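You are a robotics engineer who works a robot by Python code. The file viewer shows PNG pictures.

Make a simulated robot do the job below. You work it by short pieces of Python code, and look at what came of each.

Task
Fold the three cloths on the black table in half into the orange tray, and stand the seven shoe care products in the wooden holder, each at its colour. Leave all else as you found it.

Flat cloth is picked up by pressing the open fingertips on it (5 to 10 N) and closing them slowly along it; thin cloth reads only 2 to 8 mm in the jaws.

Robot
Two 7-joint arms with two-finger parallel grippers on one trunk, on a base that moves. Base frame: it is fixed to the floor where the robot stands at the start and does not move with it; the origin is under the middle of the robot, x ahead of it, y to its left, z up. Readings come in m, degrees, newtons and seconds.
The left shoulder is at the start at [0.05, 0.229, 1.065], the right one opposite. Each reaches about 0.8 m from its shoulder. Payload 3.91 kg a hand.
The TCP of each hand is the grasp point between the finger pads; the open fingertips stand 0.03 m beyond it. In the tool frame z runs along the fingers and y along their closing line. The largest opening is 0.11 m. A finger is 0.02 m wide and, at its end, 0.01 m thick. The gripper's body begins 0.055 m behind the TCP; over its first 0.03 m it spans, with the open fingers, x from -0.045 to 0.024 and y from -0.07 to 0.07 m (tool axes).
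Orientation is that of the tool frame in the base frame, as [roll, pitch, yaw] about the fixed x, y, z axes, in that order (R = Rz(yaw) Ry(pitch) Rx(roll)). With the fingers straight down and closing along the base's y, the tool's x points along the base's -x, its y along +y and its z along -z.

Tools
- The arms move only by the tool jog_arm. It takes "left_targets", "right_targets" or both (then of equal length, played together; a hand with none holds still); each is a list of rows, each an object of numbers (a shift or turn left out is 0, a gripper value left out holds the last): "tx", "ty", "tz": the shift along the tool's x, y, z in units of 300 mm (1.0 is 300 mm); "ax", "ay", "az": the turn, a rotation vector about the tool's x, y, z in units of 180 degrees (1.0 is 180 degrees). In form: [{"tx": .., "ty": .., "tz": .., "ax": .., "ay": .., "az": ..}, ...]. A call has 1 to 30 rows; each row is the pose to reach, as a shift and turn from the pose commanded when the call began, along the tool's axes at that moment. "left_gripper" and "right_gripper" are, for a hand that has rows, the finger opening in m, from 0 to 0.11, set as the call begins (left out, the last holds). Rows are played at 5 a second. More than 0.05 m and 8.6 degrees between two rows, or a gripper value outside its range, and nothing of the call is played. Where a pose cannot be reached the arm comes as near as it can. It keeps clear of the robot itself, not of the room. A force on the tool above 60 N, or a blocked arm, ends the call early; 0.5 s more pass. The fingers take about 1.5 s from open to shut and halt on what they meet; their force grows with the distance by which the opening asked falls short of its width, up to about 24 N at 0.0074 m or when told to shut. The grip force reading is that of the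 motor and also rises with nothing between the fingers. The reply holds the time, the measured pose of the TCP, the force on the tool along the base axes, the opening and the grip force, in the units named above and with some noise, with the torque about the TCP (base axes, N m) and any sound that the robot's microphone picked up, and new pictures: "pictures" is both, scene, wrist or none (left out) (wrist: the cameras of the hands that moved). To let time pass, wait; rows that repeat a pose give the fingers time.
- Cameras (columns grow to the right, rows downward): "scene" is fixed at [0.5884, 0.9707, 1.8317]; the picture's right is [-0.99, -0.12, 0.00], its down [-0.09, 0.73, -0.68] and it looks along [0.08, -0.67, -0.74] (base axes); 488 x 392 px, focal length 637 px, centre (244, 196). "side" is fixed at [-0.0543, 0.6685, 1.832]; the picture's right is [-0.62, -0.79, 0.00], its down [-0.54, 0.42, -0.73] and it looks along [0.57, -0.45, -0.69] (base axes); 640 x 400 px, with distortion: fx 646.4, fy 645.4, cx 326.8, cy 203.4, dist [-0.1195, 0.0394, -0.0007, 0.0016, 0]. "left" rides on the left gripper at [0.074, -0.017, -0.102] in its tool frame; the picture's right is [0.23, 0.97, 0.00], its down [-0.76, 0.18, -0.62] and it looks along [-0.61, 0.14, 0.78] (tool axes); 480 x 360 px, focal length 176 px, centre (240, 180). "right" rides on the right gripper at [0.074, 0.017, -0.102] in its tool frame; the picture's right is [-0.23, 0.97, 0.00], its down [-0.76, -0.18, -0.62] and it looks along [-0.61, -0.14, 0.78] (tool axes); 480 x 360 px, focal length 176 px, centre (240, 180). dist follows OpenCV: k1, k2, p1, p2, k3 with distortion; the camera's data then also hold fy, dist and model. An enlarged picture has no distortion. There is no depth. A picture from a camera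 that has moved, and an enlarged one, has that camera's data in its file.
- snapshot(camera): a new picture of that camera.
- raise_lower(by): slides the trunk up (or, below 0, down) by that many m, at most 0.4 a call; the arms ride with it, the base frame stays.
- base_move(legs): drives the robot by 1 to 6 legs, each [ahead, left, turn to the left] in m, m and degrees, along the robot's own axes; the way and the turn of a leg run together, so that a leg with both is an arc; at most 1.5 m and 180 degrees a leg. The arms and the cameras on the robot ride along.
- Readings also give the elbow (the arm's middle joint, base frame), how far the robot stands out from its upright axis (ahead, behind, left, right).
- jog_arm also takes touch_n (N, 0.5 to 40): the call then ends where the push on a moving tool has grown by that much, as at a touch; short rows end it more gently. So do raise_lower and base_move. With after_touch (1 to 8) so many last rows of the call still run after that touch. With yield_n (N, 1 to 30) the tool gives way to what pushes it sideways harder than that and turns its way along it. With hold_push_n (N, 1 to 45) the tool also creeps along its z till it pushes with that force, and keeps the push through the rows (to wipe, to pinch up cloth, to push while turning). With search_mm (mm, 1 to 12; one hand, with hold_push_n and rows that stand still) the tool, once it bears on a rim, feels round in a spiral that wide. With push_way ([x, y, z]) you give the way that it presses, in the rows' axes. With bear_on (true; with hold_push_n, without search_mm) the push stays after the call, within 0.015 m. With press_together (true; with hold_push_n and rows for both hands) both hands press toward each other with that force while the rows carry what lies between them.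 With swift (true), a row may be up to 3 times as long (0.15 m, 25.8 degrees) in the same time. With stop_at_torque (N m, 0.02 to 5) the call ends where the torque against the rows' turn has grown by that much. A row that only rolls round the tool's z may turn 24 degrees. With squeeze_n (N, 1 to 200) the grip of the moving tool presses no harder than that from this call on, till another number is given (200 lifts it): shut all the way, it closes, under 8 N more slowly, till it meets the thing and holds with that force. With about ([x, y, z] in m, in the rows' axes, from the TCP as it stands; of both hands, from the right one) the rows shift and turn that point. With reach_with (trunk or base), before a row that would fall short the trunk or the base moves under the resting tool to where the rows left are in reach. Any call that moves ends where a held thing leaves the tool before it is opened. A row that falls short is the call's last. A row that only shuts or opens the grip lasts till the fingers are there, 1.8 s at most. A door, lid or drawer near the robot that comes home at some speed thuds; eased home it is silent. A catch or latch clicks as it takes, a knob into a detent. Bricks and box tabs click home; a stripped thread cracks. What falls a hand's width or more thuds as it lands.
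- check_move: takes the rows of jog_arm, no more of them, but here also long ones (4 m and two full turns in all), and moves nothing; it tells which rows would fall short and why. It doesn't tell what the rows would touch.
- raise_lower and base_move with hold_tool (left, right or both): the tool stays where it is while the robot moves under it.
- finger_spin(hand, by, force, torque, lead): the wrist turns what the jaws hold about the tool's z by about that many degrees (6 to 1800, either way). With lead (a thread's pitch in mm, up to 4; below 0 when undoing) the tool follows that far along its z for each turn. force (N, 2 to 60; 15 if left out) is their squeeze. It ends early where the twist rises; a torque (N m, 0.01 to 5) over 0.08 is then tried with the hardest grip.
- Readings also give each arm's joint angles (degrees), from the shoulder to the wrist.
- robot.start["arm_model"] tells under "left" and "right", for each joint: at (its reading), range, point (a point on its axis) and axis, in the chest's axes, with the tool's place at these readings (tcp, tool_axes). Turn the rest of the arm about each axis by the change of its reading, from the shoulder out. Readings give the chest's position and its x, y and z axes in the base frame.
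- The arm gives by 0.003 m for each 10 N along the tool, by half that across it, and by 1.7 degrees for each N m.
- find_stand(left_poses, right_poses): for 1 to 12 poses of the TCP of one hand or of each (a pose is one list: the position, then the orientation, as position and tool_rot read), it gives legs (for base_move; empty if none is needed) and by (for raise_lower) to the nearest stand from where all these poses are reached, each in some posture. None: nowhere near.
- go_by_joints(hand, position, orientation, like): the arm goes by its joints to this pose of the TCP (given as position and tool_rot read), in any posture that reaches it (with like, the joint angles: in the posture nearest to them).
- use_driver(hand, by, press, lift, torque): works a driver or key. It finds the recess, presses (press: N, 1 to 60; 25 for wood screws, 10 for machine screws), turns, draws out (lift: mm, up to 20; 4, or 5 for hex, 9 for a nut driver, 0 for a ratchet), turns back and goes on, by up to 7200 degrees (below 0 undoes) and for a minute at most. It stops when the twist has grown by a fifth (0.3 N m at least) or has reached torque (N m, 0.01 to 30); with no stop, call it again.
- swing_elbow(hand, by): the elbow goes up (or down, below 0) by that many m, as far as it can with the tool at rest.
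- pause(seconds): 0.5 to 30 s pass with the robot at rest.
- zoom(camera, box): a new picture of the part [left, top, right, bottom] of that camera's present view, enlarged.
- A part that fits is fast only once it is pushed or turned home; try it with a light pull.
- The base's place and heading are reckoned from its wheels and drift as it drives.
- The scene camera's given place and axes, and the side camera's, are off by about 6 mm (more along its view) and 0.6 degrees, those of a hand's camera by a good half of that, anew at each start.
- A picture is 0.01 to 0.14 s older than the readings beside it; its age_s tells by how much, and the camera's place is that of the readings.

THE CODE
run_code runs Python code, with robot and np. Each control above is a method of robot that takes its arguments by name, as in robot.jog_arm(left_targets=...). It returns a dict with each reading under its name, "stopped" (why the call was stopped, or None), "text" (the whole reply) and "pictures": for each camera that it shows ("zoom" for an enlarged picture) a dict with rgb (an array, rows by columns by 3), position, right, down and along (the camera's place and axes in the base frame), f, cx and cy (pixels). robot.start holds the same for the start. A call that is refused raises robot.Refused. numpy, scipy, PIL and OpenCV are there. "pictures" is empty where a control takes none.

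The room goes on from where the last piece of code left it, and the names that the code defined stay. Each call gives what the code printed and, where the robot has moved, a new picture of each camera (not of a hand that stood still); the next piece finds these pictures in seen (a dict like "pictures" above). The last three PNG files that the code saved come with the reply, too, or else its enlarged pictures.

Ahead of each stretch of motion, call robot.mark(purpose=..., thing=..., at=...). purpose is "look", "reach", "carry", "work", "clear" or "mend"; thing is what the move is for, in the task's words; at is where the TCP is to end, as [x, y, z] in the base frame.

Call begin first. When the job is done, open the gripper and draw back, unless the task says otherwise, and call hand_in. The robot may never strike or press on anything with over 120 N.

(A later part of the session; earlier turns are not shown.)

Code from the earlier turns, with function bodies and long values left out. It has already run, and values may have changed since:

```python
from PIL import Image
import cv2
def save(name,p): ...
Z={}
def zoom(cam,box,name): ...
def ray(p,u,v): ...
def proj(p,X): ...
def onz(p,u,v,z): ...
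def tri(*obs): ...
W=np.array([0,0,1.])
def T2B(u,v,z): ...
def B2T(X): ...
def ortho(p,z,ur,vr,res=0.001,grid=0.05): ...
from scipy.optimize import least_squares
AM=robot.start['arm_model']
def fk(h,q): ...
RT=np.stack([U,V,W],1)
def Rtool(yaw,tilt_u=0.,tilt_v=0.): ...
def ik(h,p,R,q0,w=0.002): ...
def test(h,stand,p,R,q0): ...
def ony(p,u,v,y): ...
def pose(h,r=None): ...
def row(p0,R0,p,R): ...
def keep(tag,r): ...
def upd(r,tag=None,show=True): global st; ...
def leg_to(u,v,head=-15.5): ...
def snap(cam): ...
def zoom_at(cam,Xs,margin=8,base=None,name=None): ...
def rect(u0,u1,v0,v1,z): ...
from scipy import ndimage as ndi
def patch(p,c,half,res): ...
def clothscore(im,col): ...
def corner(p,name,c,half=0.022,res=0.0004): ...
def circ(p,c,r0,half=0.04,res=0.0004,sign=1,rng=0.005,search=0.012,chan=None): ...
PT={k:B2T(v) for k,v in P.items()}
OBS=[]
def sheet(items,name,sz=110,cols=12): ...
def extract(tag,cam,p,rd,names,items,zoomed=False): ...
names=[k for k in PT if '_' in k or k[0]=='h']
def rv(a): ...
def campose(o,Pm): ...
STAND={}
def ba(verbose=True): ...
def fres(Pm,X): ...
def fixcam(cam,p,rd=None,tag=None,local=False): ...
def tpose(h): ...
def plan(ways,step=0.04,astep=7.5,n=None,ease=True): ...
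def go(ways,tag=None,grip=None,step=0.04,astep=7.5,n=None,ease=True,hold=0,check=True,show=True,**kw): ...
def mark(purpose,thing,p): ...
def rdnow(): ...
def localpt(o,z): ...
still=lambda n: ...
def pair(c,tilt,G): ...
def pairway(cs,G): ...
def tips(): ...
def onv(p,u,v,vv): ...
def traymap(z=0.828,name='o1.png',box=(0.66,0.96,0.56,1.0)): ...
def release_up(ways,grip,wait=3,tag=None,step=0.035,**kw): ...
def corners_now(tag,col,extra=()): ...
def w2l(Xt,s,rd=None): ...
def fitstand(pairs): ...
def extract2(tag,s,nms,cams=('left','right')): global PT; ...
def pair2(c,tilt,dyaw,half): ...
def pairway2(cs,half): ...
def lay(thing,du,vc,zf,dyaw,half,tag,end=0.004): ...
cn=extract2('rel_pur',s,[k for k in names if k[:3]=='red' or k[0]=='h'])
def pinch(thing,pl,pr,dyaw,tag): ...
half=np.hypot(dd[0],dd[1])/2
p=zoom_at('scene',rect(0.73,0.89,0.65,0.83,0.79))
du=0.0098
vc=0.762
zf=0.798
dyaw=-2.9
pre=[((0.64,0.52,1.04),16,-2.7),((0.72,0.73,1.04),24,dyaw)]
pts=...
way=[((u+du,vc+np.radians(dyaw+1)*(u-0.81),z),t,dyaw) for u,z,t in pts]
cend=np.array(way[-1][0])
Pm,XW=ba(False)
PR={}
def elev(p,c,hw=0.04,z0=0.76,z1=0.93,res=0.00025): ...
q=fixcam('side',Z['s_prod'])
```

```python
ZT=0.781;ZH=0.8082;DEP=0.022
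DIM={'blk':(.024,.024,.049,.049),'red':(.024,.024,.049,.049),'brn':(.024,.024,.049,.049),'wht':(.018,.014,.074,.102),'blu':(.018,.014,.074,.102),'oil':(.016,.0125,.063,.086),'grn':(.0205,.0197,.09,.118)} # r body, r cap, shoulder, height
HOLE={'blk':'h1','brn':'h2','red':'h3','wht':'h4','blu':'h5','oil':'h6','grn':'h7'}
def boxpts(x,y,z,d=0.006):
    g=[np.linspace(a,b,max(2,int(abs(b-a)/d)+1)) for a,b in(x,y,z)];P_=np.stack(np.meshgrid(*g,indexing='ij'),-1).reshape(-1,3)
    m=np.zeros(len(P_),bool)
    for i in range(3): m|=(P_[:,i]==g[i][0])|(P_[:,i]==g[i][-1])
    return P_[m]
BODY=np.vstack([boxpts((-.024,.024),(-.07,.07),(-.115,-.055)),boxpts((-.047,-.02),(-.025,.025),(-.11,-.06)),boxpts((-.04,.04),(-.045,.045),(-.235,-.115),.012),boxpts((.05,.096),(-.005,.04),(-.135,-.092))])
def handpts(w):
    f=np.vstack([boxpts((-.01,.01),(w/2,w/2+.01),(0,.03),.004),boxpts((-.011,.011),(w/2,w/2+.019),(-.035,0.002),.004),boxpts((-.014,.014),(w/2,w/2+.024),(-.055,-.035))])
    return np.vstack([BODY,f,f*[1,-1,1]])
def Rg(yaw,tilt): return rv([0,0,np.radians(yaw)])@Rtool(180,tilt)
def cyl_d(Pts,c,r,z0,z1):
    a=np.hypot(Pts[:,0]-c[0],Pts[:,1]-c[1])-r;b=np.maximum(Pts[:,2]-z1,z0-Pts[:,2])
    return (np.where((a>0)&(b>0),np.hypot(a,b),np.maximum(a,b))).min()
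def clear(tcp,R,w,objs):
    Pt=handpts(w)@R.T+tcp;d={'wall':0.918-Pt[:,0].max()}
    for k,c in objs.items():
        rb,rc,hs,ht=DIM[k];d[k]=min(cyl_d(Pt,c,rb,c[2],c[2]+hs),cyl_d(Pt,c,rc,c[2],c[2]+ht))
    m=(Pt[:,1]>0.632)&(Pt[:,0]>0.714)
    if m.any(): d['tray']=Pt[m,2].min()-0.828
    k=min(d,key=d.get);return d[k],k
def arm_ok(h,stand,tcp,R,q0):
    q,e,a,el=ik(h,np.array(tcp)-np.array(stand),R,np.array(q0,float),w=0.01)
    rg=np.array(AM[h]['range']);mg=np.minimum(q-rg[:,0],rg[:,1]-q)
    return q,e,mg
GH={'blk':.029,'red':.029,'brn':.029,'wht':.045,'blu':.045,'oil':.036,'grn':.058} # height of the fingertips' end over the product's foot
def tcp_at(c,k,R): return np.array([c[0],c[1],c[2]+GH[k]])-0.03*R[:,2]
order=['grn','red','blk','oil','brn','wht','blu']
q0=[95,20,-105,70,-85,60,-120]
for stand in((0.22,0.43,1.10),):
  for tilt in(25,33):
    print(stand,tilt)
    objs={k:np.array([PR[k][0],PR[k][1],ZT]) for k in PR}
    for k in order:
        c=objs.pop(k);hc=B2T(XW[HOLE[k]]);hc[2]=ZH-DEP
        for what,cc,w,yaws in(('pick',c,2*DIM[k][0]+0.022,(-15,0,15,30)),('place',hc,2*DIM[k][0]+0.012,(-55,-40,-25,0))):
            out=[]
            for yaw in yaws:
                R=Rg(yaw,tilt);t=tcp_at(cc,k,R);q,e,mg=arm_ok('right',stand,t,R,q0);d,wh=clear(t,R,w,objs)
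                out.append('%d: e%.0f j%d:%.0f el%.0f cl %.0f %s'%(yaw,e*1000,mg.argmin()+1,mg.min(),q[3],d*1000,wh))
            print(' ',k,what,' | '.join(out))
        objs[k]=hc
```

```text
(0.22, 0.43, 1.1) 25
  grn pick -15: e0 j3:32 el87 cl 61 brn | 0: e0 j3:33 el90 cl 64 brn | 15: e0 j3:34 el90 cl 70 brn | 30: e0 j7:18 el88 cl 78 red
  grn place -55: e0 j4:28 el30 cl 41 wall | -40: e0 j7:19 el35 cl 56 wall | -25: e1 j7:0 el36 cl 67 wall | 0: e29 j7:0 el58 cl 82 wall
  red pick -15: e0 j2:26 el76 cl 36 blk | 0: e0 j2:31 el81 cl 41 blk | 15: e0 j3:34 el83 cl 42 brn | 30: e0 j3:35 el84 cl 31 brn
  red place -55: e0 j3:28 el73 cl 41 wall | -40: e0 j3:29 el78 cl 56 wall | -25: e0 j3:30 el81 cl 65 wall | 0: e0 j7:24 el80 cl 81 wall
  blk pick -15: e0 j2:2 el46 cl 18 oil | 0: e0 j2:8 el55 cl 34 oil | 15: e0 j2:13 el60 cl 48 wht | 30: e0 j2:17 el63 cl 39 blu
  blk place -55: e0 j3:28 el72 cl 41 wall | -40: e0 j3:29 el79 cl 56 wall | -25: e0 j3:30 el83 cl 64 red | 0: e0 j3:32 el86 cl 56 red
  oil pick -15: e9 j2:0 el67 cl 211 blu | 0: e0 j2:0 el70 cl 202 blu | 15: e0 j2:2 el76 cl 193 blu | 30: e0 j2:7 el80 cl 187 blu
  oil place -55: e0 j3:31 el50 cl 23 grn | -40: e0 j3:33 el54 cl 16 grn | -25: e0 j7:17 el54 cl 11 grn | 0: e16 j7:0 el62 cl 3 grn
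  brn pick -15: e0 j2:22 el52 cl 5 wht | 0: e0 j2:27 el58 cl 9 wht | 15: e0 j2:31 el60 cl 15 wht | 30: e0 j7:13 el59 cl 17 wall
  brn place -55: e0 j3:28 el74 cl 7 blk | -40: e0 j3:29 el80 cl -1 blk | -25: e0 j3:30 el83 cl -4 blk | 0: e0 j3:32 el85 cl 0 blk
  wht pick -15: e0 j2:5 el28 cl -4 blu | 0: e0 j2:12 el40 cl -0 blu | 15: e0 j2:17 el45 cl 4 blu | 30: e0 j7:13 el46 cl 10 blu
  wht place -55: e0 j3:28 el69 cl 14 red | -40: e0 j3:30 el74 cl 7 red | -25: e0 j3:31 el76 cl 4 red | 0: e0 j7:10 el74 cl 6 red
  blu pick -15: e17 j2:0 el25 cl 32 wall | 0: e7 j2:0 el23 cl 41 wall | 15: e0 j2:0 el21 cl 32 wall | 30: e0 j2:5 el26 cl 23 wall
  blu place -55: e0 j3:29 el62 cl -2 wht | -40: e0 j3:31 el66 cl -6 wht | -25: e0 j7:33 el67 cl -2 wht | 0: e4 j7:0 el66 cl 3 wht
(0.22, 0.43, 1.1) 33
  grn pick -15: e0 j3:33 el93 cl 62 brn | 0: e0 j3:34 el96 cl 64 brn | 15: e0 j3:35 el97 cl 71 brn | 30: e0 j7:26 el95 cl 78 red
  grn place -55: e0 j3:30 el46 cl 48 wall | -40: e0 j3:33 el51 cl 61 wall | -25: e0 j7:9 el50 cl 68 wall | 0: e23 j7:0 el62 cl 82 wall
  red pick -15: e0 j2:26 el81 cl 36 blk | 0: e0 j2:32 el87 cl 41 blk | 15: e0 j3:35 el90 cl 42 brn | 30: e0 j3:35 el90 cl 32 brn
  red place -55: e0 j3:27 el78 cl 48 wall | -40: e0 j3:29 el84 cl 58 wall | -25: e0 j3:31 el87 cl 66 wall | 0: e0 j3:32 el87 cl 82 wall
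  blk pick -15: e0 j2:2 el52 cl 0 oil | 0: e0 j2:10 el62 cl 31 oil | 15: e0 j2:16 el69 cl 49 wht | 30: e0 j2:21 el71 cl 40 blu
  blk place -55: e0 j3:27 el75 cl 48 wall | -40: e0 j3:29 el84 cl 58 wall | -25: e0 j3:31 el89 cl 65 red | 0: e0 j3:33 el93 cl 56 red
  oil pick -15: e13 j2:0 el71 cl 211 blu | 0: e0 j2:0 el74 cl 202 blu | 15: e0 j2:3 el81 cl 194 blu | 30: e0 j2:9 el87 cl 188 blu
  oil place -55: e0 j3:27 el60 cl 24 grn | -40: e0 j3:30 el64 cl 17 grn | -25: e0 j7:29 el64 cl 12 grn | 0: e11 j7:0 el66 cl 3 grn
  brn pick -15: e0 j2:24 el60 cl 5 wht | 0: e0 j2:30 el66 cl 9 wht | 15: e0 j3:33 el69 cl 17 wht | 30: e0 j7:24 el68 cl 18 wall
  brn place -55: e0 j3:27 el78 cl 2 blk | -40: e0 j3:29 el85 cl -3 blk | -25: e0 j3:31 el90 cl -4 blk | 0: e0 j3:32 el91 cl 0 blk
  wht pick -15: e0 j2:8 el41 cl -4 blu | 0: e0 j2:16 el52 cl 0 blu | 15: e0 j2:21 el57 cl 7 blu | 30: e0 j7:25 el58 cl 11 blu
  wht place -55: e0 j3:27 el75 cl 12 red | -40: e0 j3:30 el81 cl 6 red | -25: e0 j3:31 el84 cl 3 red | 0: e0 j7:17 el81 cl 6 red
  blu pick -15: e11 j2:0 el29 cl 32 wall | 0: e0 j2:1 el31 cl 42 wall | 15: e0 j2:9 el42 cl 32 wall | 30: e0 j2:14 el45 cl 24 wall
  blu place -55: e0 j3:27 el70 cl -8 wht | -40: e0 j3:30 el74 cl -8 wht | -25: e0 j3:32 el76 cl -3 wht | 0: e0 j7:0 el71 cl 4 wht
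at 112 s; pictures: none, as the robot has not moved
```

```python
def toolplane(h,p,x,yr=(-0.06,0.06),zr=(-0.06,0.04),res=0.0002,rd=None):
    p0,R0=pose(h,rd);ys=np.arange(yr[0],yr[1],res)+res/2;zs=np.arange(zr[0],zr[1],res)+res/2;yy,zz=np.meshgrid(ys,zs)
    X=p0+np.stack([np.full(yy.size,x),yy.ravel(),zz.ravel()],1)@R0.T;px=(proj(p,X)-0.5).astype(np.float32)
    im=cv2.remap(p['rgb'],px[:,0].reshape(yy.shape),px[:,1].reshape(yy.shape),cv2.INTER_CUBIC);ov=im.copy()
    for g in np.arange(-0.1,0.1,0.01):
        c=int(round((g-yr[0])/res));cv2.line(ov,(c,0),(c,len(zs)),(0,255,255),1);r_=int(round((g-zr[0])/res));cv2.line(ov,(0,r_),(len(ys),r_),(0,255,255),1);cv2.putText(im,'%.2f'%g,(1,r_-1),0,0.3,(0,255,0),1);cv2.putText(im,'%.2f'%g,(c+1,9),0,0.3,(0,255,0),1)
    return cv2.addWeighted(im,0.75,ov,0.25,0)
p0,R0=pose('right');p=zoom_at('right',[p0+R0@np.array([0.01,y,z]) for y in(-.035,.035) for z in(-.055,.035)],4)
Image.fromarray((255*(toolplane('right',fixcam('right',p,local=True),0.01)/255.)**0.6).astype(np.uint8)).save('a.png')
p=zoom_at('scene',rect(0.79,0.865,0.03,0.23,ZH),2);q=fixcam('scene',p);print(B2T(q['position']))
Image.fromarray(ortho(q,ZH,(0.78,0.875),(0.02,0.24),0.0002,0.01)).save('b.png')
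order=['grn','oil','blu','wht','red','brn','blk']
for stand in((0.22,0.45,1.10),):
  for tilt in(30,):
    print(stand,tilt)
    objs={k:np.array([PR[k][0],PR[k][1],ZT]) for k in PR}
    for k in order:
        c=objs.pop(k);hc=B2T(XW[HOLE[k]]);hc[2]=ZH-DEP
        for what,cc,w,yaws in(('pick',c,2*DIM[k][0]+0.012,(-10,0,10,20,30)),('place',hc,2*DIM[k][0]+0.012,(-55,-45,-35,-25))):
            out=[]
            for yaw in yaws:
                R=Rg(yaw,tilt);t=tcp_at(cc,k,R);q,e,mg=arm_ok('right',stand,t,R,q0);d,wh=clear(t,R,w,objs)
                out.append('%d: e%.0f j%d:%.0f el%.0f cl %.0f %s'%(yaw,e*1000,mg.argmin()+1,mg.min(),q[3],d*1000,wh))
            print(' ',k,what,' | '.join(out))
        objs[k]=hc
```

```text
[0.3033 1.0969 1.8351]
(0.22, 0.45, 1.1) 30
  grn pick -10: e0 j3:33 el94 cl 66 brn | 0: e0 j3:34 el95 cl 68 brn | 10: e0 j3:34 el95 cl 71 brn | 20: e0 j3:34 el95 cl 75 brn | 30: e0 j7:20 el93 cl 81 brn
  grn place -55: e0 j4:32 el34 cl 46 wall | -45: e0 j7:28 el38 cl 56 wall | -35: e0 j7:14 el39 cl 63 wall | -25: e1 j7:0 el39 cl 67 wall
  oil pick -10: e0 j2:0 el72 cl 128 blk | 0: e0 j2:1 el78 cl 123 blk | 10: e0 j2:4 el83 cl 118 blk | 20: e0 j2:8 el86 cl 115 blk | 30: e0 j2:12 el89 cl 113 blk
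  oil place -55: e0 j3:29 el52 cl 24 grn | -45: e0 j3:30 el55 cl 19 grn | -35: e0 j3:33 el57 cl 14 grn | -25: e0 j7:19 el56 cl 12 grn
  blu pick -10: e1 j2:0 el24 cl 11 wht | 0: e0 j2:5 el35 cl 6 wht | 10: e0 j2:9 el41 cl 4 wht | 20: e0 j2:13 el45 cl 2 wht | 30: e0 j2:16 el45 cl -2 wht
  blu place -55: e0 j3:28 el64 cl 28 oil | -45: e0 j3:29 el68 cl 22 oil | -35: e0 j3:31 el69 cl 18 oil | -25: e0 j3:32 el70 cl 14 oil
  wht pick -10: e0 j2:14 el47 cl 22 brn | 0: e0 j2:19 el53 cl 22 brn | 10: e0 j2:22 el56 cl 19 brn | 20: e0 j2:25 el58 cl 17 brn | 30: e0 j7:21 el57 cl 17 brn
  wht place -55: e0 j3:28 el72 cl 26 blu | -45: e0 j3:29 el75 cl 21 blu | -35: e0 j3:30 el78 cl 16 blu | -25: e0 j3:31 el79 cl 12 blu
  red pick -10: e0 j2:31 el84 cl 43 blk | 0: e0 j3:33 el87 cl 46 blk | 10: e0 j3:34 el89 cl 46 brn | 20: e0 j3:34 el90 cl 40 brn | 30: e0 j3:34 el90 cl 34 brn
  red place -55: e0 j3:27 el75 cl 26 wht | -45: e0 j3:28 el79 cl 19 wht | -35: e0 j3:30 el82 cl 13 wht | -25: e0 j3:30 el84 cl 8 wht
  brn pick -10: e0 j2:29 el63 cl 32 wall | 0: e0 j3:32 el66 cl 39 wall | 10: e0 j3:33 el68 cl 32 wall | 20: e0 j3:35 el68 cl 26 wall | 30: e0 j7:18 el67 cl 20 wall
  brn place -55: e0 j3:27 el77 cl 20 red | -45: e0 j3:28 el81 cl 13 red | -35: e0 j3:30 el85 cl 7 red | -25: e0 j3:31 el87 cl 2 red
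  blk pick -10: e0 j2:9 el60 cl 54 tray | 0: e0 j2:13 el65 cl 119 wall | 10: e0 j2:17 el69 cl 112 wall | 20: e0 j2:20 el71 cl 106 wall | 30: e0 j2:23 el72 cl 100 wall
  blk place -55: e0 j3:27 el75 cl 20 brn | -45: e0 j3:28 el80 cl 13 brn | -35: e0 j3:30 el85 cl 7 brn | -25: e0 j3:31 el88 cl 2 brn
at 112 s; pictures: a.png, b.png
```

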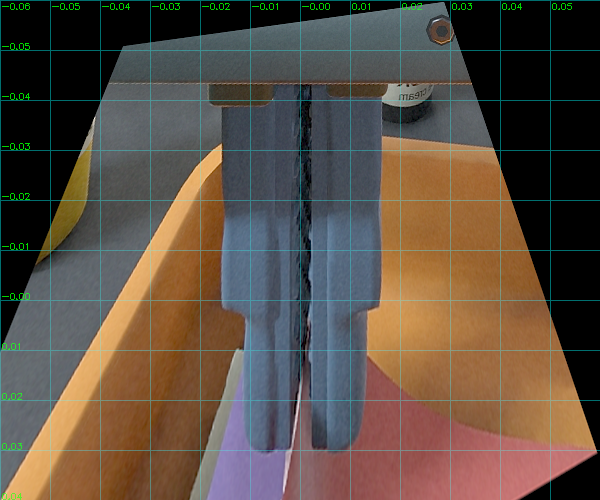

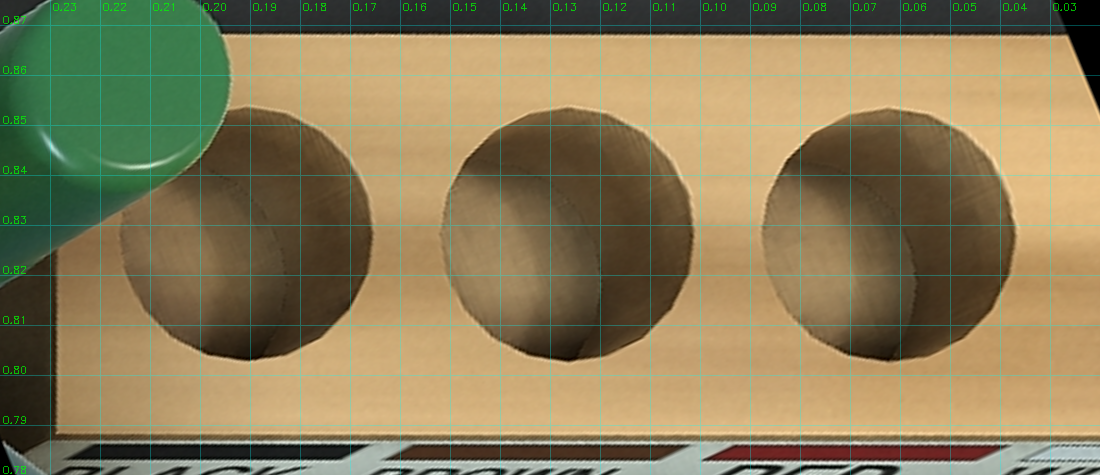

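```python
DEP=0.020
w=pairway2([(cend+[-0.001,0,0.05],4,-2.9),((0.74,0.762,0.93),2,-2.9)],half)
w['left'].append(((0.66,0.875,0.99),Rtool(-93)))
w['right'].append(((0.65,0.57,0.99),Rg(-2,30)))
mark('clear','red cloth',(0.65,0.57,0.99))
r=release_up(w,0.018,tag='rel_red',pictures='both');STAND['rel_red']='tray2'
p=zoom_at('left',rect(0.73,0.90,0.80,0.92,0.80),4);save('a.png',p)
p=zoom_at('scene',rect(0.73,0.89,0.65,0.83,0.79));save('c.png',p)
```

```text
t 117.2 stopped None base [0.3871, 0.649, -17.0] chest z 1.0981 out [0.51, 0.3, 0.47, 0.5]
  left [0.6607 0.8743 0.9897] x [-0.051 -0.999 -0.002] z [-0.003  0.002 -1.   ] F [-0.1  0.1 -0.3] w 0.0182 0.0 q [116.0, 37.4, -109.2, 100.4, -70.3, 84.1, -33.0]
  right [0.6492 0.5702 0.9897] x [-0.865  0.03  -0.502] z [ 0.501 -0.016 -0.865] F [0.7 0.2 0.4] w 0.0185 0.0 q [116.1, 43.7, -107.5, 123.8, -104.1, 75.2, -97.0]
at 117 s; pictures: scene, right, left, side, a.png, c.png
```

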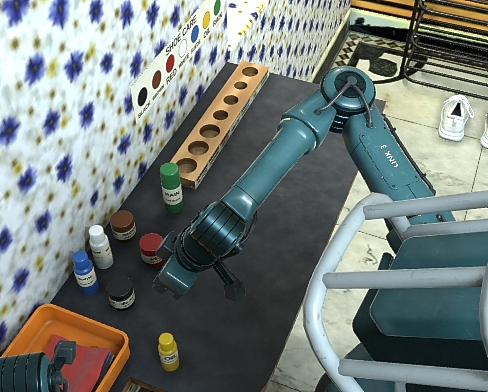

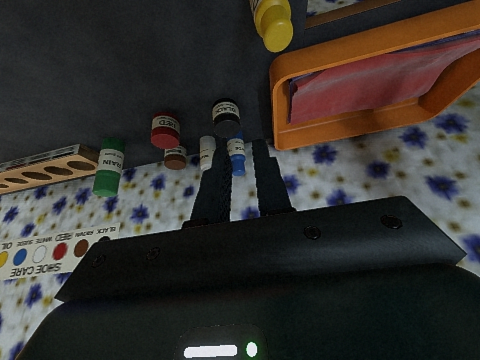

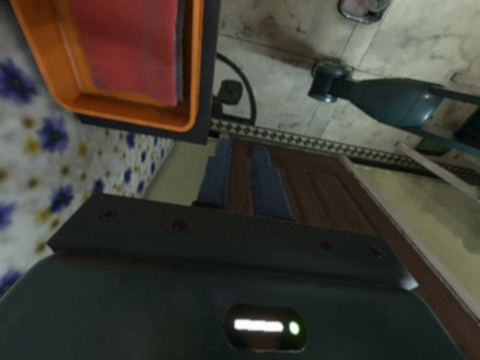

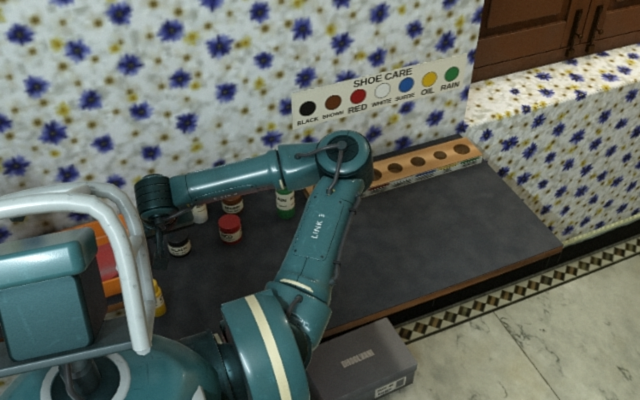

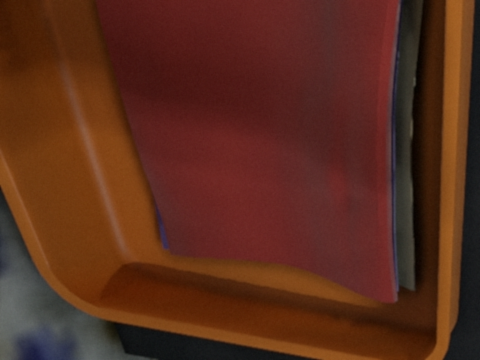

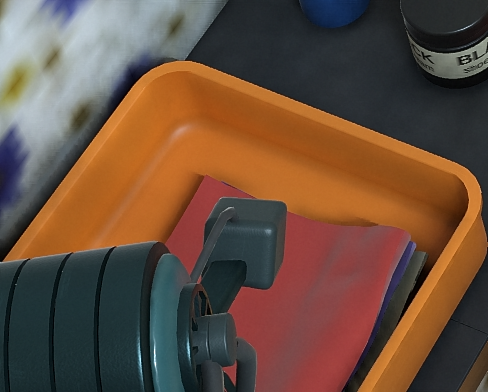

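```python
p=zoom_at('right',rect(0.73,0.90,0.63,0.72,0.80),4);Image.fromarray((255*(p['rgb'][::-1,::-1]/255.)**0.6).astype(np.uint8)).save('a.png')
s=fitstand([(B2T(XW[n]),x) for (c,n),x in cn.items()]);print(s)
mark('reach','rain guard bottle',(0.794,0.294,0.865))
r=upd(robot.base_move(legs=[[0.028,-0.287,0.0]]),'drive5')
```

```text
[-0.0037  0.0094  0.0228]
t 120.3 stopped None base [0.3318, 0.366, -17.1] chest z 1.0982 out [0.51, 0.3, 0.47, 0.5]
  left [0.6813 0.5866 0.9896] x [-0.058 -0.998 -0.002] z [-0.002  0.002 -1.   ] F [0.2 0.1 0. ] w 0.0182 0.0 q [116.0, 37.5, -109.2, 100.7, -70.3, 84.1, -32.9]
  right [0.6694 0.2825 0.9902] x [-0.864  0.038 -0.502] z [ 0.501 -0.02  -0.865] F [0.5 0.  0.6] w 0.0185 0.1 q [116.1, 43.6, -107.5, 123.7, -104.0, 75.2, -96.9]
at 120 s; pictures: scene, right, left, side, a.png
```

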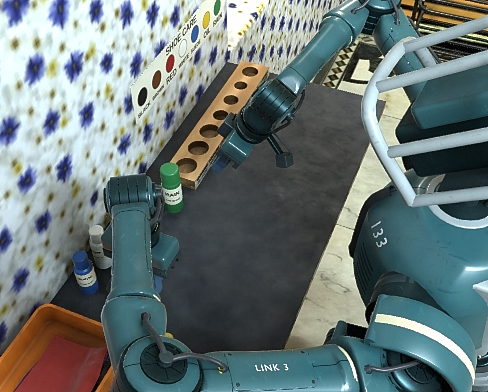

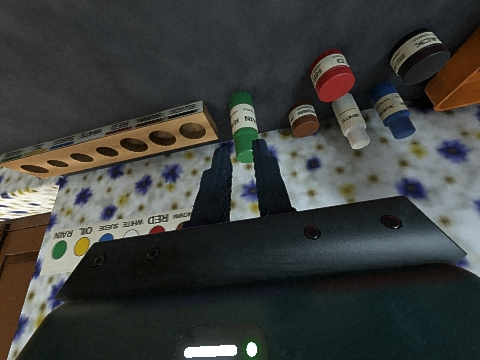

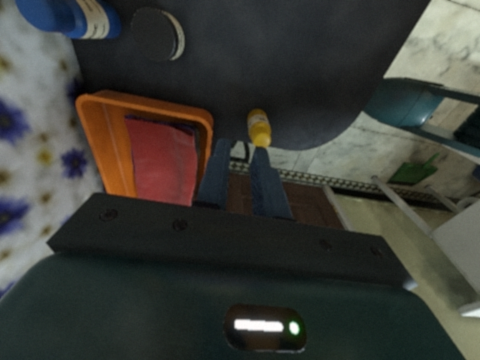

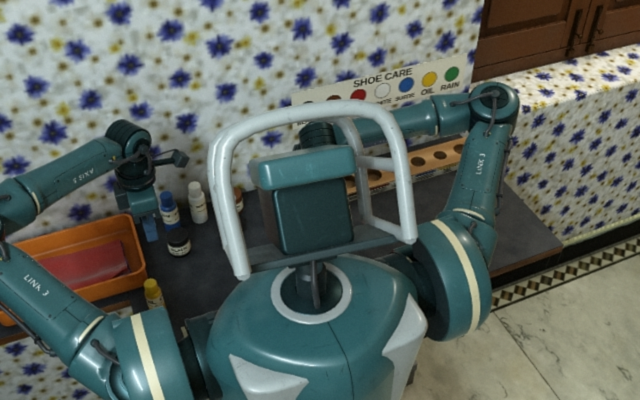

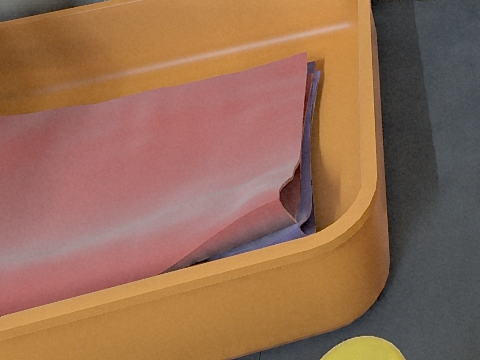

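```python
for k in XW: PT[k]=B2T(XW[k])
hn=[k for k in names if k[0]=='h']
cn=extract2('drive5',np.array([-0.002,0.008,0.025]),hn,cams=('right',))
s5=fitstand([(B2T(XW[n]),x) for (c,n),x in cn.items()]);print(s5,[(w2l(B2T(XW[n]),s5)-x).round(4) for (c,n),x in cn.items()])
def ring(c,r,z,n=48,ax=None):
    a=np.linspace(0,2*np.pi,n);return np.array([T2B(c[0]+r*np.cos(t),c[1]+r*np.sin(t),z) for t in a])
def draw(im,q,X,col=(255,0,255)):
    for x,y in proj(q,X): 
        if 0<=x<im.shape[1] and 0<=y<im.shape[0]: im[int(y),int(x)]=col
def bright(im,g=0.6): return (255*(im/255.)**g).astype(np.uint8)
def prodview(cam,k,c,base=None,holes=()):
    rb,rc,hs,ht=DIM[k]
    p=zoom_at(cam,rect(c[0]-.03,c[0]+.03,c[1]-.03,c[1]+.03,c[2])+rect(c[0]-.03,c[0]+.03,c[1]-.03,c[1]+.03,c[2]+ht),3,base=base)
    q=fixcam(cam,p,local=cam in('left','right'));im=bright(p['rgb'])
    for r_,z in((rb,0),(rb,hs),(rc,ht)): draw(im,q,ring(c,r_,c[2]+z,120))
    return im,q
LP={k:w2l([PR[k][0],PR[k][1],ZT],s5) for k in PR};print(LP)
base=snap('right')
ims=[prodview('right',k,LP[k],base)[0][::-1,::-1] for k in('grn','red','brn','wht','blu','blk')]
Image.fromarray(np.vstack([np.hstack(ims[:3]),np.hstack(ims[3:])])).save('a.png')
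```

```text
right h1 [0.8233 0.1687 0.8082] world [0.8279 0.1909 0.8082]
right h2 [0.8208 0.104  0.8082] world [0.8278 0.1267 0.8082]
right h3 [0.8182 0.0394 0.8082] world [0.8277 0.0625 0.8082]
right h4 [ 0.8155 -0.0249  0.8082] world [ 0.8276 -0.0016  0.8082]
right h5 [ 0.8129 -0.0891  0.8082] world [ 0.8276 -0.0658  0.8082]
right h6 [ 0.8103 -0.1529  0.8082] world [ 0.8275 -0.13    0.8082]
right h7 [ 0.8079 -0.2171  0.8082] world [ 0.8274 -0.1943  0.8082]
[-0.0043  0.0012  0.036 ] [array([-0.0006, -0.0009,  0.    ]), array([-0.0005, -0.0002,  0.    ]), array([-0.0002,  0.0001,  0.    ]), array([-0.    ,  0.0004,  0.    ]), array([0.0003, 0.0004, 0.    ]), array([0.0005, 0.0001, 0.    ]), array([0.0005, 0.    , 0.    ])]
{'blk': array([0.7981, 0.5293, 0.781 ]), 'red': array([0.7888, 0.4126, 0.781 ]), 'brn': array([0.8729, 0.3795, 0.781 ]), 'wht': array([0.8773, 0.4598, 0.781 ]), 'blu': array([0.8753, 0.5254, 0.781 ]), 'oil': array([0.6551, 0.6179, 0.781 ]), 'grn': array([0.8079, 0.2713, 0.781 ])}
at 120 s; pictures: sheet.png, a.png
```

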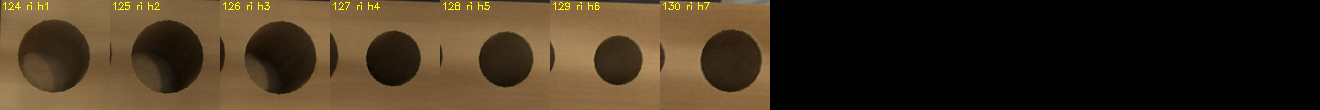

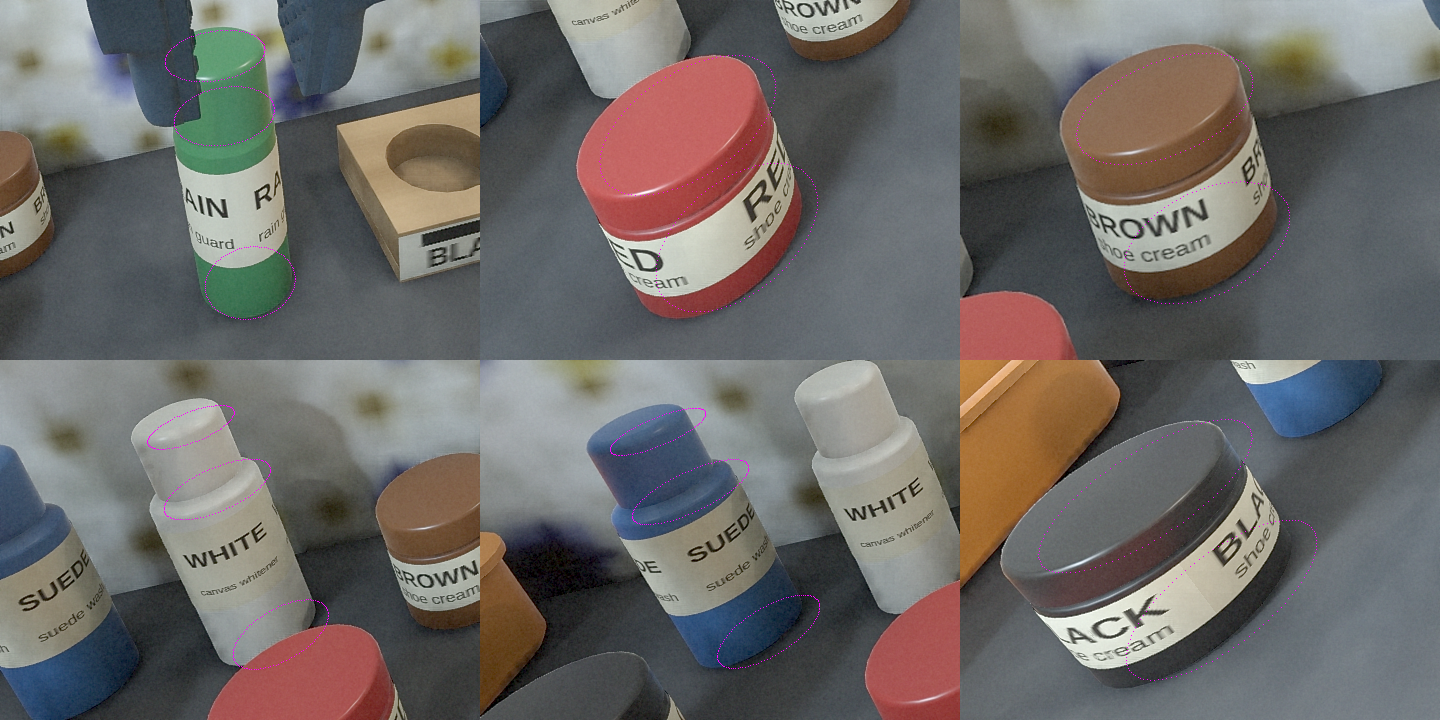

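```python
ZTL=0.785;ZHL=0.812;YAW0=-2.0;TILT=30
for k in LP: LP[k][2]=ZTL
R=Rg(YAW0,TILT);t=tcp_at(LP['grn'],'grn',R)
mark('reach','rain guard bottle',t)
r=go({'right':[(t-0.10*R[:,2]+[-0.01,0,0],R),(t-0.055*R[:,2],R)],'left':[((0.58,0.77,1.0),Rtool(-93)),((0.50,0.86,1.0),Rtool(-93))]},tag='pre_grn',grip={'right':0.07,'left':0.0182},pictures='both');STAND['pre_grn']='drive5'
im,q=prodview('right','grn',LP['grn']);Image.fromarray(im[::-1,::-1]).save('a.png')
```

```text
t 122.8 stopped None base [0.3318, 0.3659, -17.1] chest z 1.0983 out [0.57, 0.3, 0.6, 0.47]
  left [0.4994 0.8601 1.0003] x [-0.052 -0.999 -0.005] z [ 0.     0.005 -1.   ] F [0.2 0.1 0.1] w 0.0182 0.1 q [129.4, 102.5, -104.0, 127.7, -81.2, 114.4, -63.2]
  right [0.7651 0.2722 0.9159] x [-0.865  0.032 -0.5  ] z [ 0.5   -0.015 -0.866] F [0.3 0.2 0.6] w 0.0694 0.0 q [103.9, 37.5, -111.2, 103.0, -111.4, 63.8, -106.6]
at 123 s; pictures: scene, right, left, side, a.png
```

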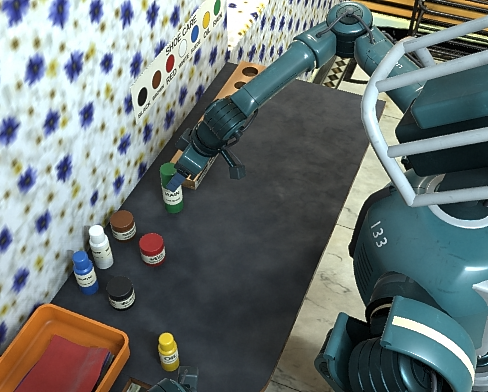

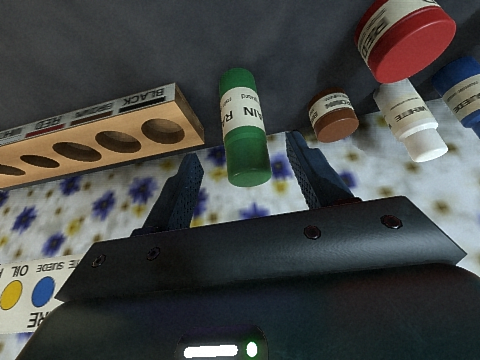

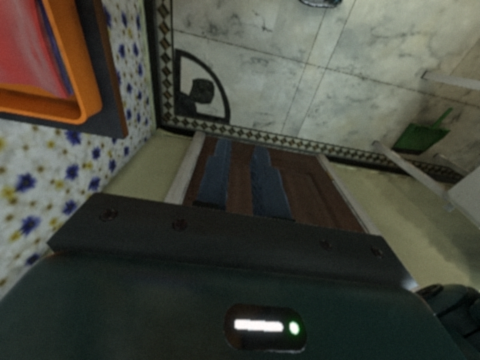

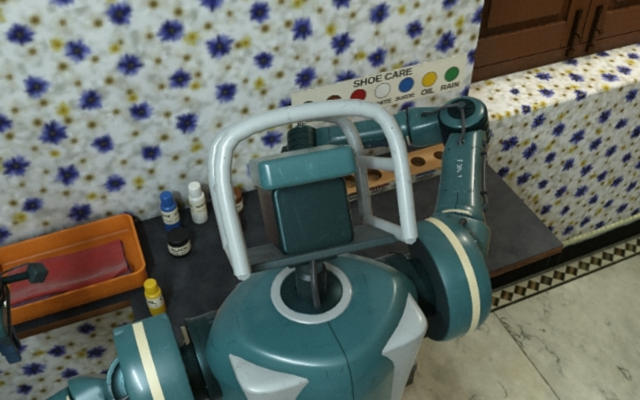

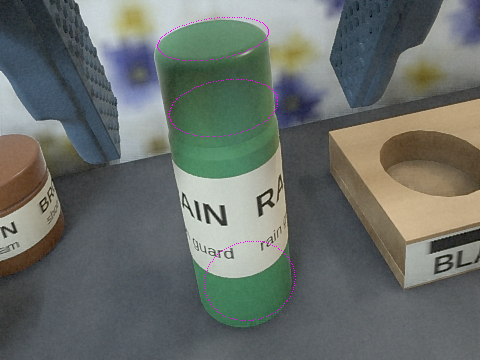

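```python
def sil(C,foot,ax,d,parts=('side','foot','top','capside')):
    """outline points (table frame) and their outward directions; d=(rb,rc,hs,ht); C camera in table frame"""
    rb,rc,hs,ht=d;w=C-foot;w=w-(w@ax)*ax;D=np.linalg.norm(w);e1=w/D;e2=np.cross(ax,e1);out=[];fil=0.0025
    def pt(a,r,z): return foot+ax*z+r*(np.cos(a)*e1+np.sin(a)*e2)
    def nr(a): return np.cos(a)*e1+np.sin(a)*e2
    for s in(-1,1):
        a=s*np.arccos(rb/D)
        if 'side' in parts:
            for z in np.linspace(0.004,hs,16): out.append((pt(a,rb,z),nr(a),'side'))
        a=s*np.arccos(rc/D)
        if 'capside' in parts:
            for z in np.linspace(ht-0.013,ht-0.004,5): out.append((pt(a,rc,z),nr(a),'capside'))
    for part,angs,r,z in(('foot',np.linspace(-1.25,1.25,24),rb-fil,fil),('top',np.pi+np.linspace(-1.3,1.3,24),rc-fil,ht-fil)):
        if part not in parts: continue
        for a in angs:
            c=pt(a,r,z);tn=np.cross(ax,nr(a));n=np.cross(tn,c-C);n/=np.linalg.norm(n)
            if n@nr(a)<0: n=-n
            out.append((c+fil*n,n,part))
    return out
def edges(q,pts,rng,mask=None):
    im=ndi.gaussian_filter(np.sqrt(q['rgb'].astype(float)),(0.8,0.8,0));H,Wd=im.shape[:2];res=[]
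    X=np.array([p[0] for p in pts]);N=np.array([p[1] for p in pts])
    a=proj(q,X@RT.T);b=proj(q,(X+N*0.001)@RT.T)
    for i in range(len(pts)):
        n=b[i]-a[i];sc_=np.linalg.norm(n);n/=sc_;R_=max(2.5,rng*1000*sc_);ts=np.arange(-R_,R_+.01,0.25);tn=np.array([-n[1],n[0]])
        xy=a[i][None,None]+ts[:,None,None]*n+np.array([-2,0,2.])[None,:,None]*tn-0.5
        if xy.min()<1 or xy[...,0].max()>Wd-2 or xy[...,1].max()>H-2: res.append(None);continue
        pr=np.stack([ndi.map_coordinates(im[...,c],[xy[...,1],xy[...,0]],order=1).mean(1) for c in range(3)],1)
        g=np.gradient(pr,axis=0);g=np.sqrt((g**2).sum(1)+3*((g-g.mean(1,keepdims=True))**2).sum(1));g=ndi.gaussian_filter1d(g,2);j=g.argmax()
        if j in(0,len(g)-1) or g[j]<0.05: res.append(None);continue
        res.append((a[i]+ts[j]*n,n,sc_))
    return res
SIDE={'blk':.03,'red':.03,'brn':.03,'wht':.064,'blu':.064,'oil':.054,'grn':.07}
def fitprod(qs,k,foot,free,parts=('side','foot','top','capside'),ax0=W,side=None,rngs=(0.005,0.002,0.001),d0=None,prior=None):
    d0=d0 or (DIM[k][0],DIM[k][1],side or SIDE[k],DIM[k][3])
    x=np.r_[foot,0,0,d0[0],d0[1],d0[3]];idx=[['u','v','z','a','b','rb','rc','ht'].index(f) for f in free];xi=x.copy()
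    def model(x,q):
        ax=ax0+np.array([x[3],x[4],0])*10;ax=ax/np.linalg.norm(ax)
        return sil(B2T(q['position']),x[:3],ax,(x[5],x[6],d0[2],x[7]),parts),ax
    for rng in rngs:
        E=[edges(q,model(x,q)[0],rng) for q in qs]
        def f(y):
            xx=x.copy();xx[idx]=y/1000;out=[]
            for q,e in zip(qs,E):
                a=proj(q,np.array([p[0] for p in model(xx,q)[0]])@RT.T)
                out+=[(a[i]-m[0])@m[1]/m[2] for i,m in enumerate(e) if m is not None]
            return np.r_[out,0.15*(y-xi[idx]*1000)/(np.array(prior) if prior is not None else 8.)]
        s=least_squares(f,x[idx]*1000,loss='cauchy',f_scale=0.2);x[idx]=s.x/1000
    ims=[]
    for q,e in zip(qs,E):
        im=bright(q['rgb']);pts,ax=model(x,q)
        for (px,py),m in zip(proj(q,np.array([p[0] for p in pts])@RT.T),e):
            if 0<=px<im.shape[1]-1 and 0<=py<im.shape[0]-1: cv2.circle(im,(int(px),int(py)),1,(255,0,255) if m is None or abs((np.array([px,py])-m[0])@m[1]/m[2])>0.35 else (255,255,0),-1)
        ims.append(im)
    return x,ax,ims,(abs(s.fun)<0.3).mean()
def pz(cam,k,c,base=None,z1=None):
    ht=z1 or DIM[k][3];m=DIM[k][0]+0.008
    p=zoom_at(cam,rect(c[0]-m,c[0]+m,c[1]-m,c[1]+m,c[2])+rect(c[0]-m,c[0]+m,c[1]-m,c[1]+m,c[2]+ht),2,base=base)
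    return fixcam(cam,p,local=cam in('left','right'))
tiles=[];FW={}
for k in order:
    c=np.array([PR[k][0],PR[k][1],ZT]);qs=[fixcam('scene',Z['c_tray'] if k=='oil' else Z['c_prod']),fixcam('side',Z['s_prod'])]
    if k!='grn': qs.append(pz('scene',k,c))
    if k in('blk','wht','blu'): qs.append(pz('side',k,c))
    x,ax,ims,g=fitprod(qs,k,c,('u','v','z','rb','rc','ht'),rngs=(0.003,0.0015,0.001));FW[k]=x;print(k,x[[0,1,2,5,6,7]].round(5),round(g,2))
    tiles.append((k,ims[-1][:,(ims[-1].shape[1]-392)//2:][:392,:392]))
sheet(tiles,'sheet.png',330,4)
x,ax,ims,g=fitprod([pz('right','grn',LP['grn'])],'grn',LP['grn'],('u','v','z'),d0=(FW['grn'][5],FW['grn'][6],SIDE['grn'],FW['grn'][7]));print(x,g)
Image.fromarray(ims[0][::-1,::-1]).save('a.png')
```

```text
grn [0.8103 0.2923 0.7802 0.0207 0.0199 0.1185] 0.84
oil [0.6436 0.6353 0.7806 0.0162 0.0126 0.0885] 0.92
blu [0.8675 0.5496 0.7806 0.0182 0.0141 0.1032] 0.83
wht [0.8727 0.4839 0.7806 0.0183 0.014  0.1037] 0.97
red [0.7848 0.4345 0.7808 0.0243 0.0241 0.0519] 0.92
brn [0.8709 0.4035 0.7809 0.0243 0.0242 0.0514] 0.85
blk [0.7904 0.5514 0.7804 0.0243 0.024  0.052 ] 0.69
[0.8045 0.2736 0.7854 0.     0.     0.0207 0.0199 0.1185] 0.7640449438202247
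at 123 s; pictures: sheet.png, a.png
```

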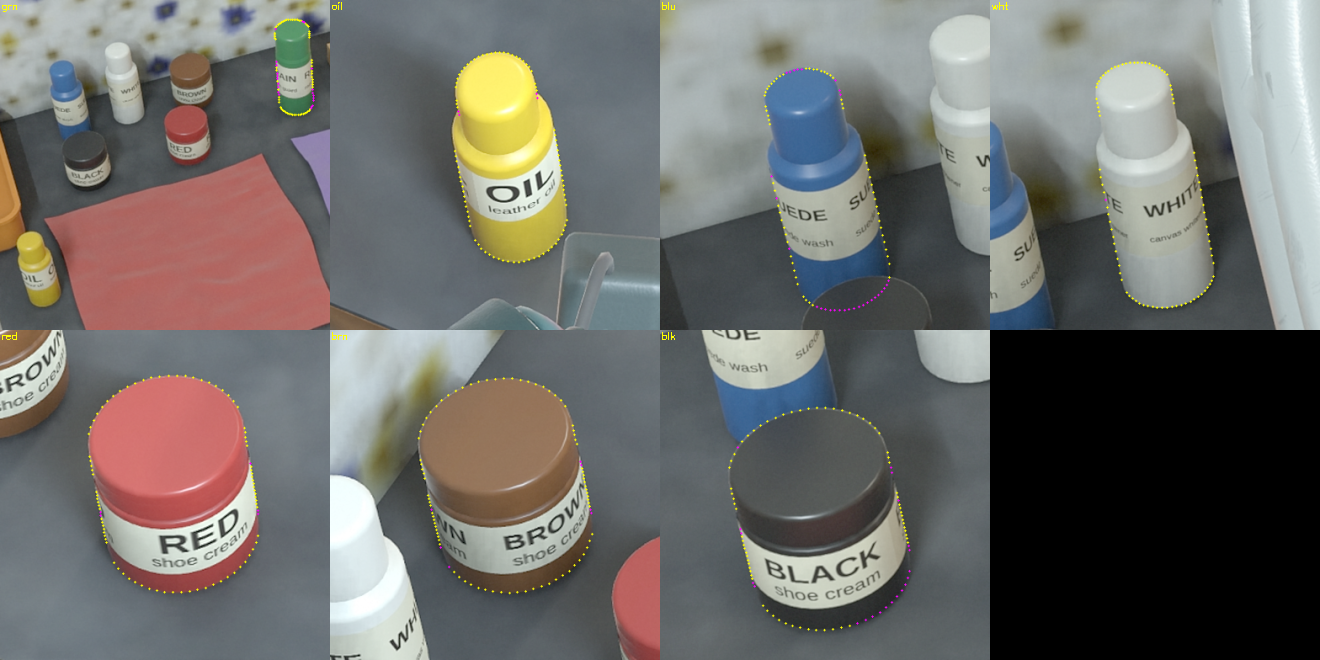

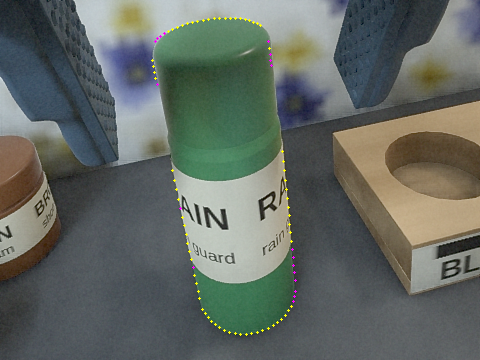

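```python
for k in FW:
    j=k in('red','brn','blk')
    DIM[k]=(0.0243,0.0241,0.0517,0.0517) if j else (FW[k][5],FW[k][6],DIM[k][2],FW[k][7])
    PR[k]=FW[k][:3].copy()
HELD={}
def grasp(k,foot,yaw,thing):
    R=Rg(yaw,TILT);t=tcp_at(foot,k,R)
    go({'right':[(t,R)]},step=0.016,show=False)
    r=upd(robot.jog_arm(right_targets=still(6),right_gripper=0.0,squeeze_n=15,pictures='wrist'),'grip_'+k);STAND['grip_'+k]='drive5'
    p,Rm=tpose('right');HELD[k]=(Rm.T@(np.array(foot)-p),Rm.T@W);print('foot in tool',HELD[k]);return r
LP['grn']=x[:3].copy()
r=grasp('grn',LP['grn'],YAW0,'rain guard bottle')
def heldfit(k,free=('u','v','z'),show='a.png',prior=None,parts=('side','foot')):
    p,Rm=tpose('right');foot=p+Rm@HELD[k][0];ax0=Rm@HELD[k][1];zt=max(GH[k]-0.008,0.018)
    q=pz('right',k,foot,z1=zt+0.01)
    x,ax,ims,g=fitprod([q],k,foot,free,parts=parts,ax0=ax0,side=zt,rngs=(0.003,0.0015,0.001),prior=prior)
    print('held fit',x[:3],'shift mm',((x[:3]-foot)*1000).round(1),'tool',(Rm.T@(x[:3]-p)).round(4),'ax',ax.round(3),round(g,2))
    if show: Image.fromarray(ims[0][::-1,::-1]).save(show)
    return x[:3],ax,ims[0][::-1,::-1]
f,ax,_=heldfit('grn');f2,ax2,_=heldfit('grn',('u','v'))
```

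```text
t 126.5 stopped None base [0.3318, 0.3659, -17.1] chest z 1.0985 out [0.6, 0.3, 0.6, 0.46]
  left [0.4997 0.8599 1.0003] x [-0.052 -0.999 -0.005] z [ 0.     0.005 -1.   ] F [0.  0.2 0. ] w 0.0182 0.0 q [129.3, 102.4, -104.1, 127.6, -81.2, 114.3, -63.1]
  right [0.7899 0.2744 0.8697] x [-0.865  0.029 -0.502] z [ 0.501 -0.022 -0.865] F [1.2 0.1 0.5] w 0.0403 13.6 q [98.9, 33.3, -114.0, 95.5, -114.8, 58.6, -106.5]
foot in tool (array([0.0296, 0.0001, 0.0802]), array([-0.5015, -0.0045, -0.8651]))
held fit [0.8056 0.2736 0.7843] shift mm [ 1.1  0.1 -1.2] tool [0.0292 0.0002 0.0818] ax [ 0. -0.  1.] 0.93
held fit [0.8048 0.2738 0.7854] shift mm [0.3 0.3 0. ] tool [0.0294 0.0004 0.0804] ax [ 0. -0.  1.] 0.91
at 127 s; pictures: scene, right, side, a.png
```

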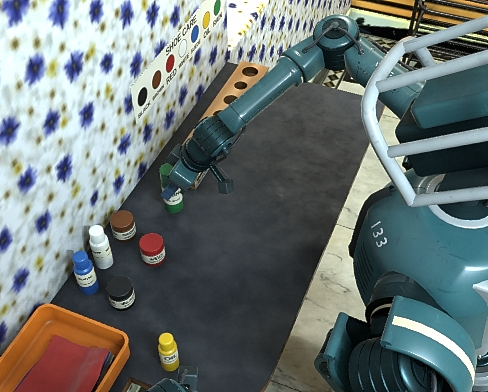

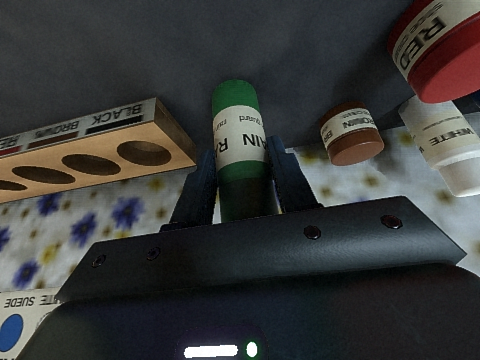

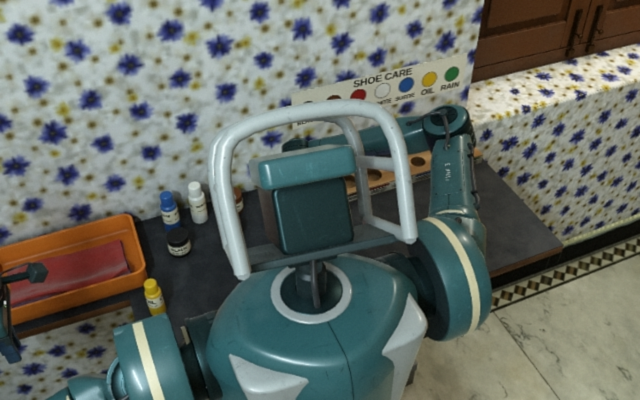

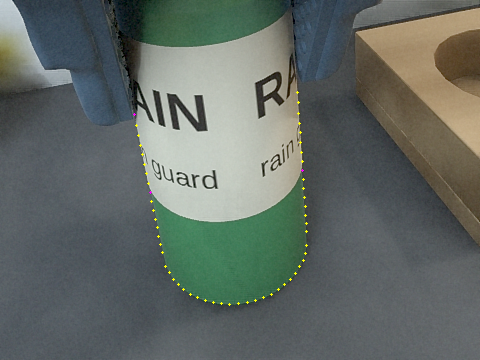

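```python
def byfoot(k,foot,yaw):
    R=Rg(yaw,TILT);a=R@HELD[k][1];c=np.cross(a,W);R=rv(c/max(np.linalg.norm(c),1e-9)*np.arcsin(np.linalg.norm(c)))@R
    return (np.array(foot)-R@HELD[k][0],R)
def footnow(k):
    p,Rm=tpose('right');return p+Rm@HELD[k][0]
def sethold(k,foot):
    p,Rm=tpose('right');HELD[k]=(Rm.T@(np.array(foot)-p),HELD[k][1])
sethold('grn',(f+f2)/2)
HL={k:w2l(B2T(XW[k]),s5)+[-0.004,0.005,0.004] for k in hn}
HL['h7']=np.array([0.803,-0.209,0.8125])
f0=footnow('grn');h=HL['h7']
mark('carry','rain guard bottle',byfoot('grn',h-[0,0,DEP],-47)[0])
r=go({'right':[byfoot('grn',f0+[-0.002,0,0.035],-2),byfoot('grn',(0.79,0.20,0.855),-8),byfoot('grn',(0.795,-0.16,0.855),-43),byfoot('grn',h+[0,0,0.014],-47)]},tag='hov_grn',step=0.036,pictures='wrist');STAND['hov_grn']='drive5'
f,ax,_=heldfit('grn')
p=zoom_at('right',rect(h[0]-.05,h[0]+.05,h[1]-.04,h[1]+.16,h[2]),2);Image.fromarray(bright(p['rgb'])[::-1,::-1]).save('b.png')
```

```text
t 130.4 stopped None base [0.3318, 0.3659, -17.1] chest z 1.0964 out [0.62, 0.3, 0.6, 0.66]
  left [0.4999 0.8595 1.0007] x [-0.051 -0.999 -0.005] z [ 0.     0.005 -1.   ] F [0.1 0.5 0. ] w 0.0182 0.0 q [129.5, 102.1, -103.9, 127.5, -80.8, 114.6, -62.9]
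  right [ 0.7926 -0.198   0.911 ] x [-0.595  0.632 -0.497] z [ 0.334 -0.368 -0.868] F [ 0.5  0.4 -1. ] w 0.0403 13.9 q [98.2, 56.2, -113.1, 46.6, -94.7, 57.7, -139.6]
held fit [ 0.8032 -0.2095  0.8247] shift mm [ 0.7 -0.5 -1.3] tool [0.0293 0.0005 0.0827] ax [ 0.006 -0.002  1.   ] 0.86
at 130 s; pictures: scene, right, side, a.png, b.png
```

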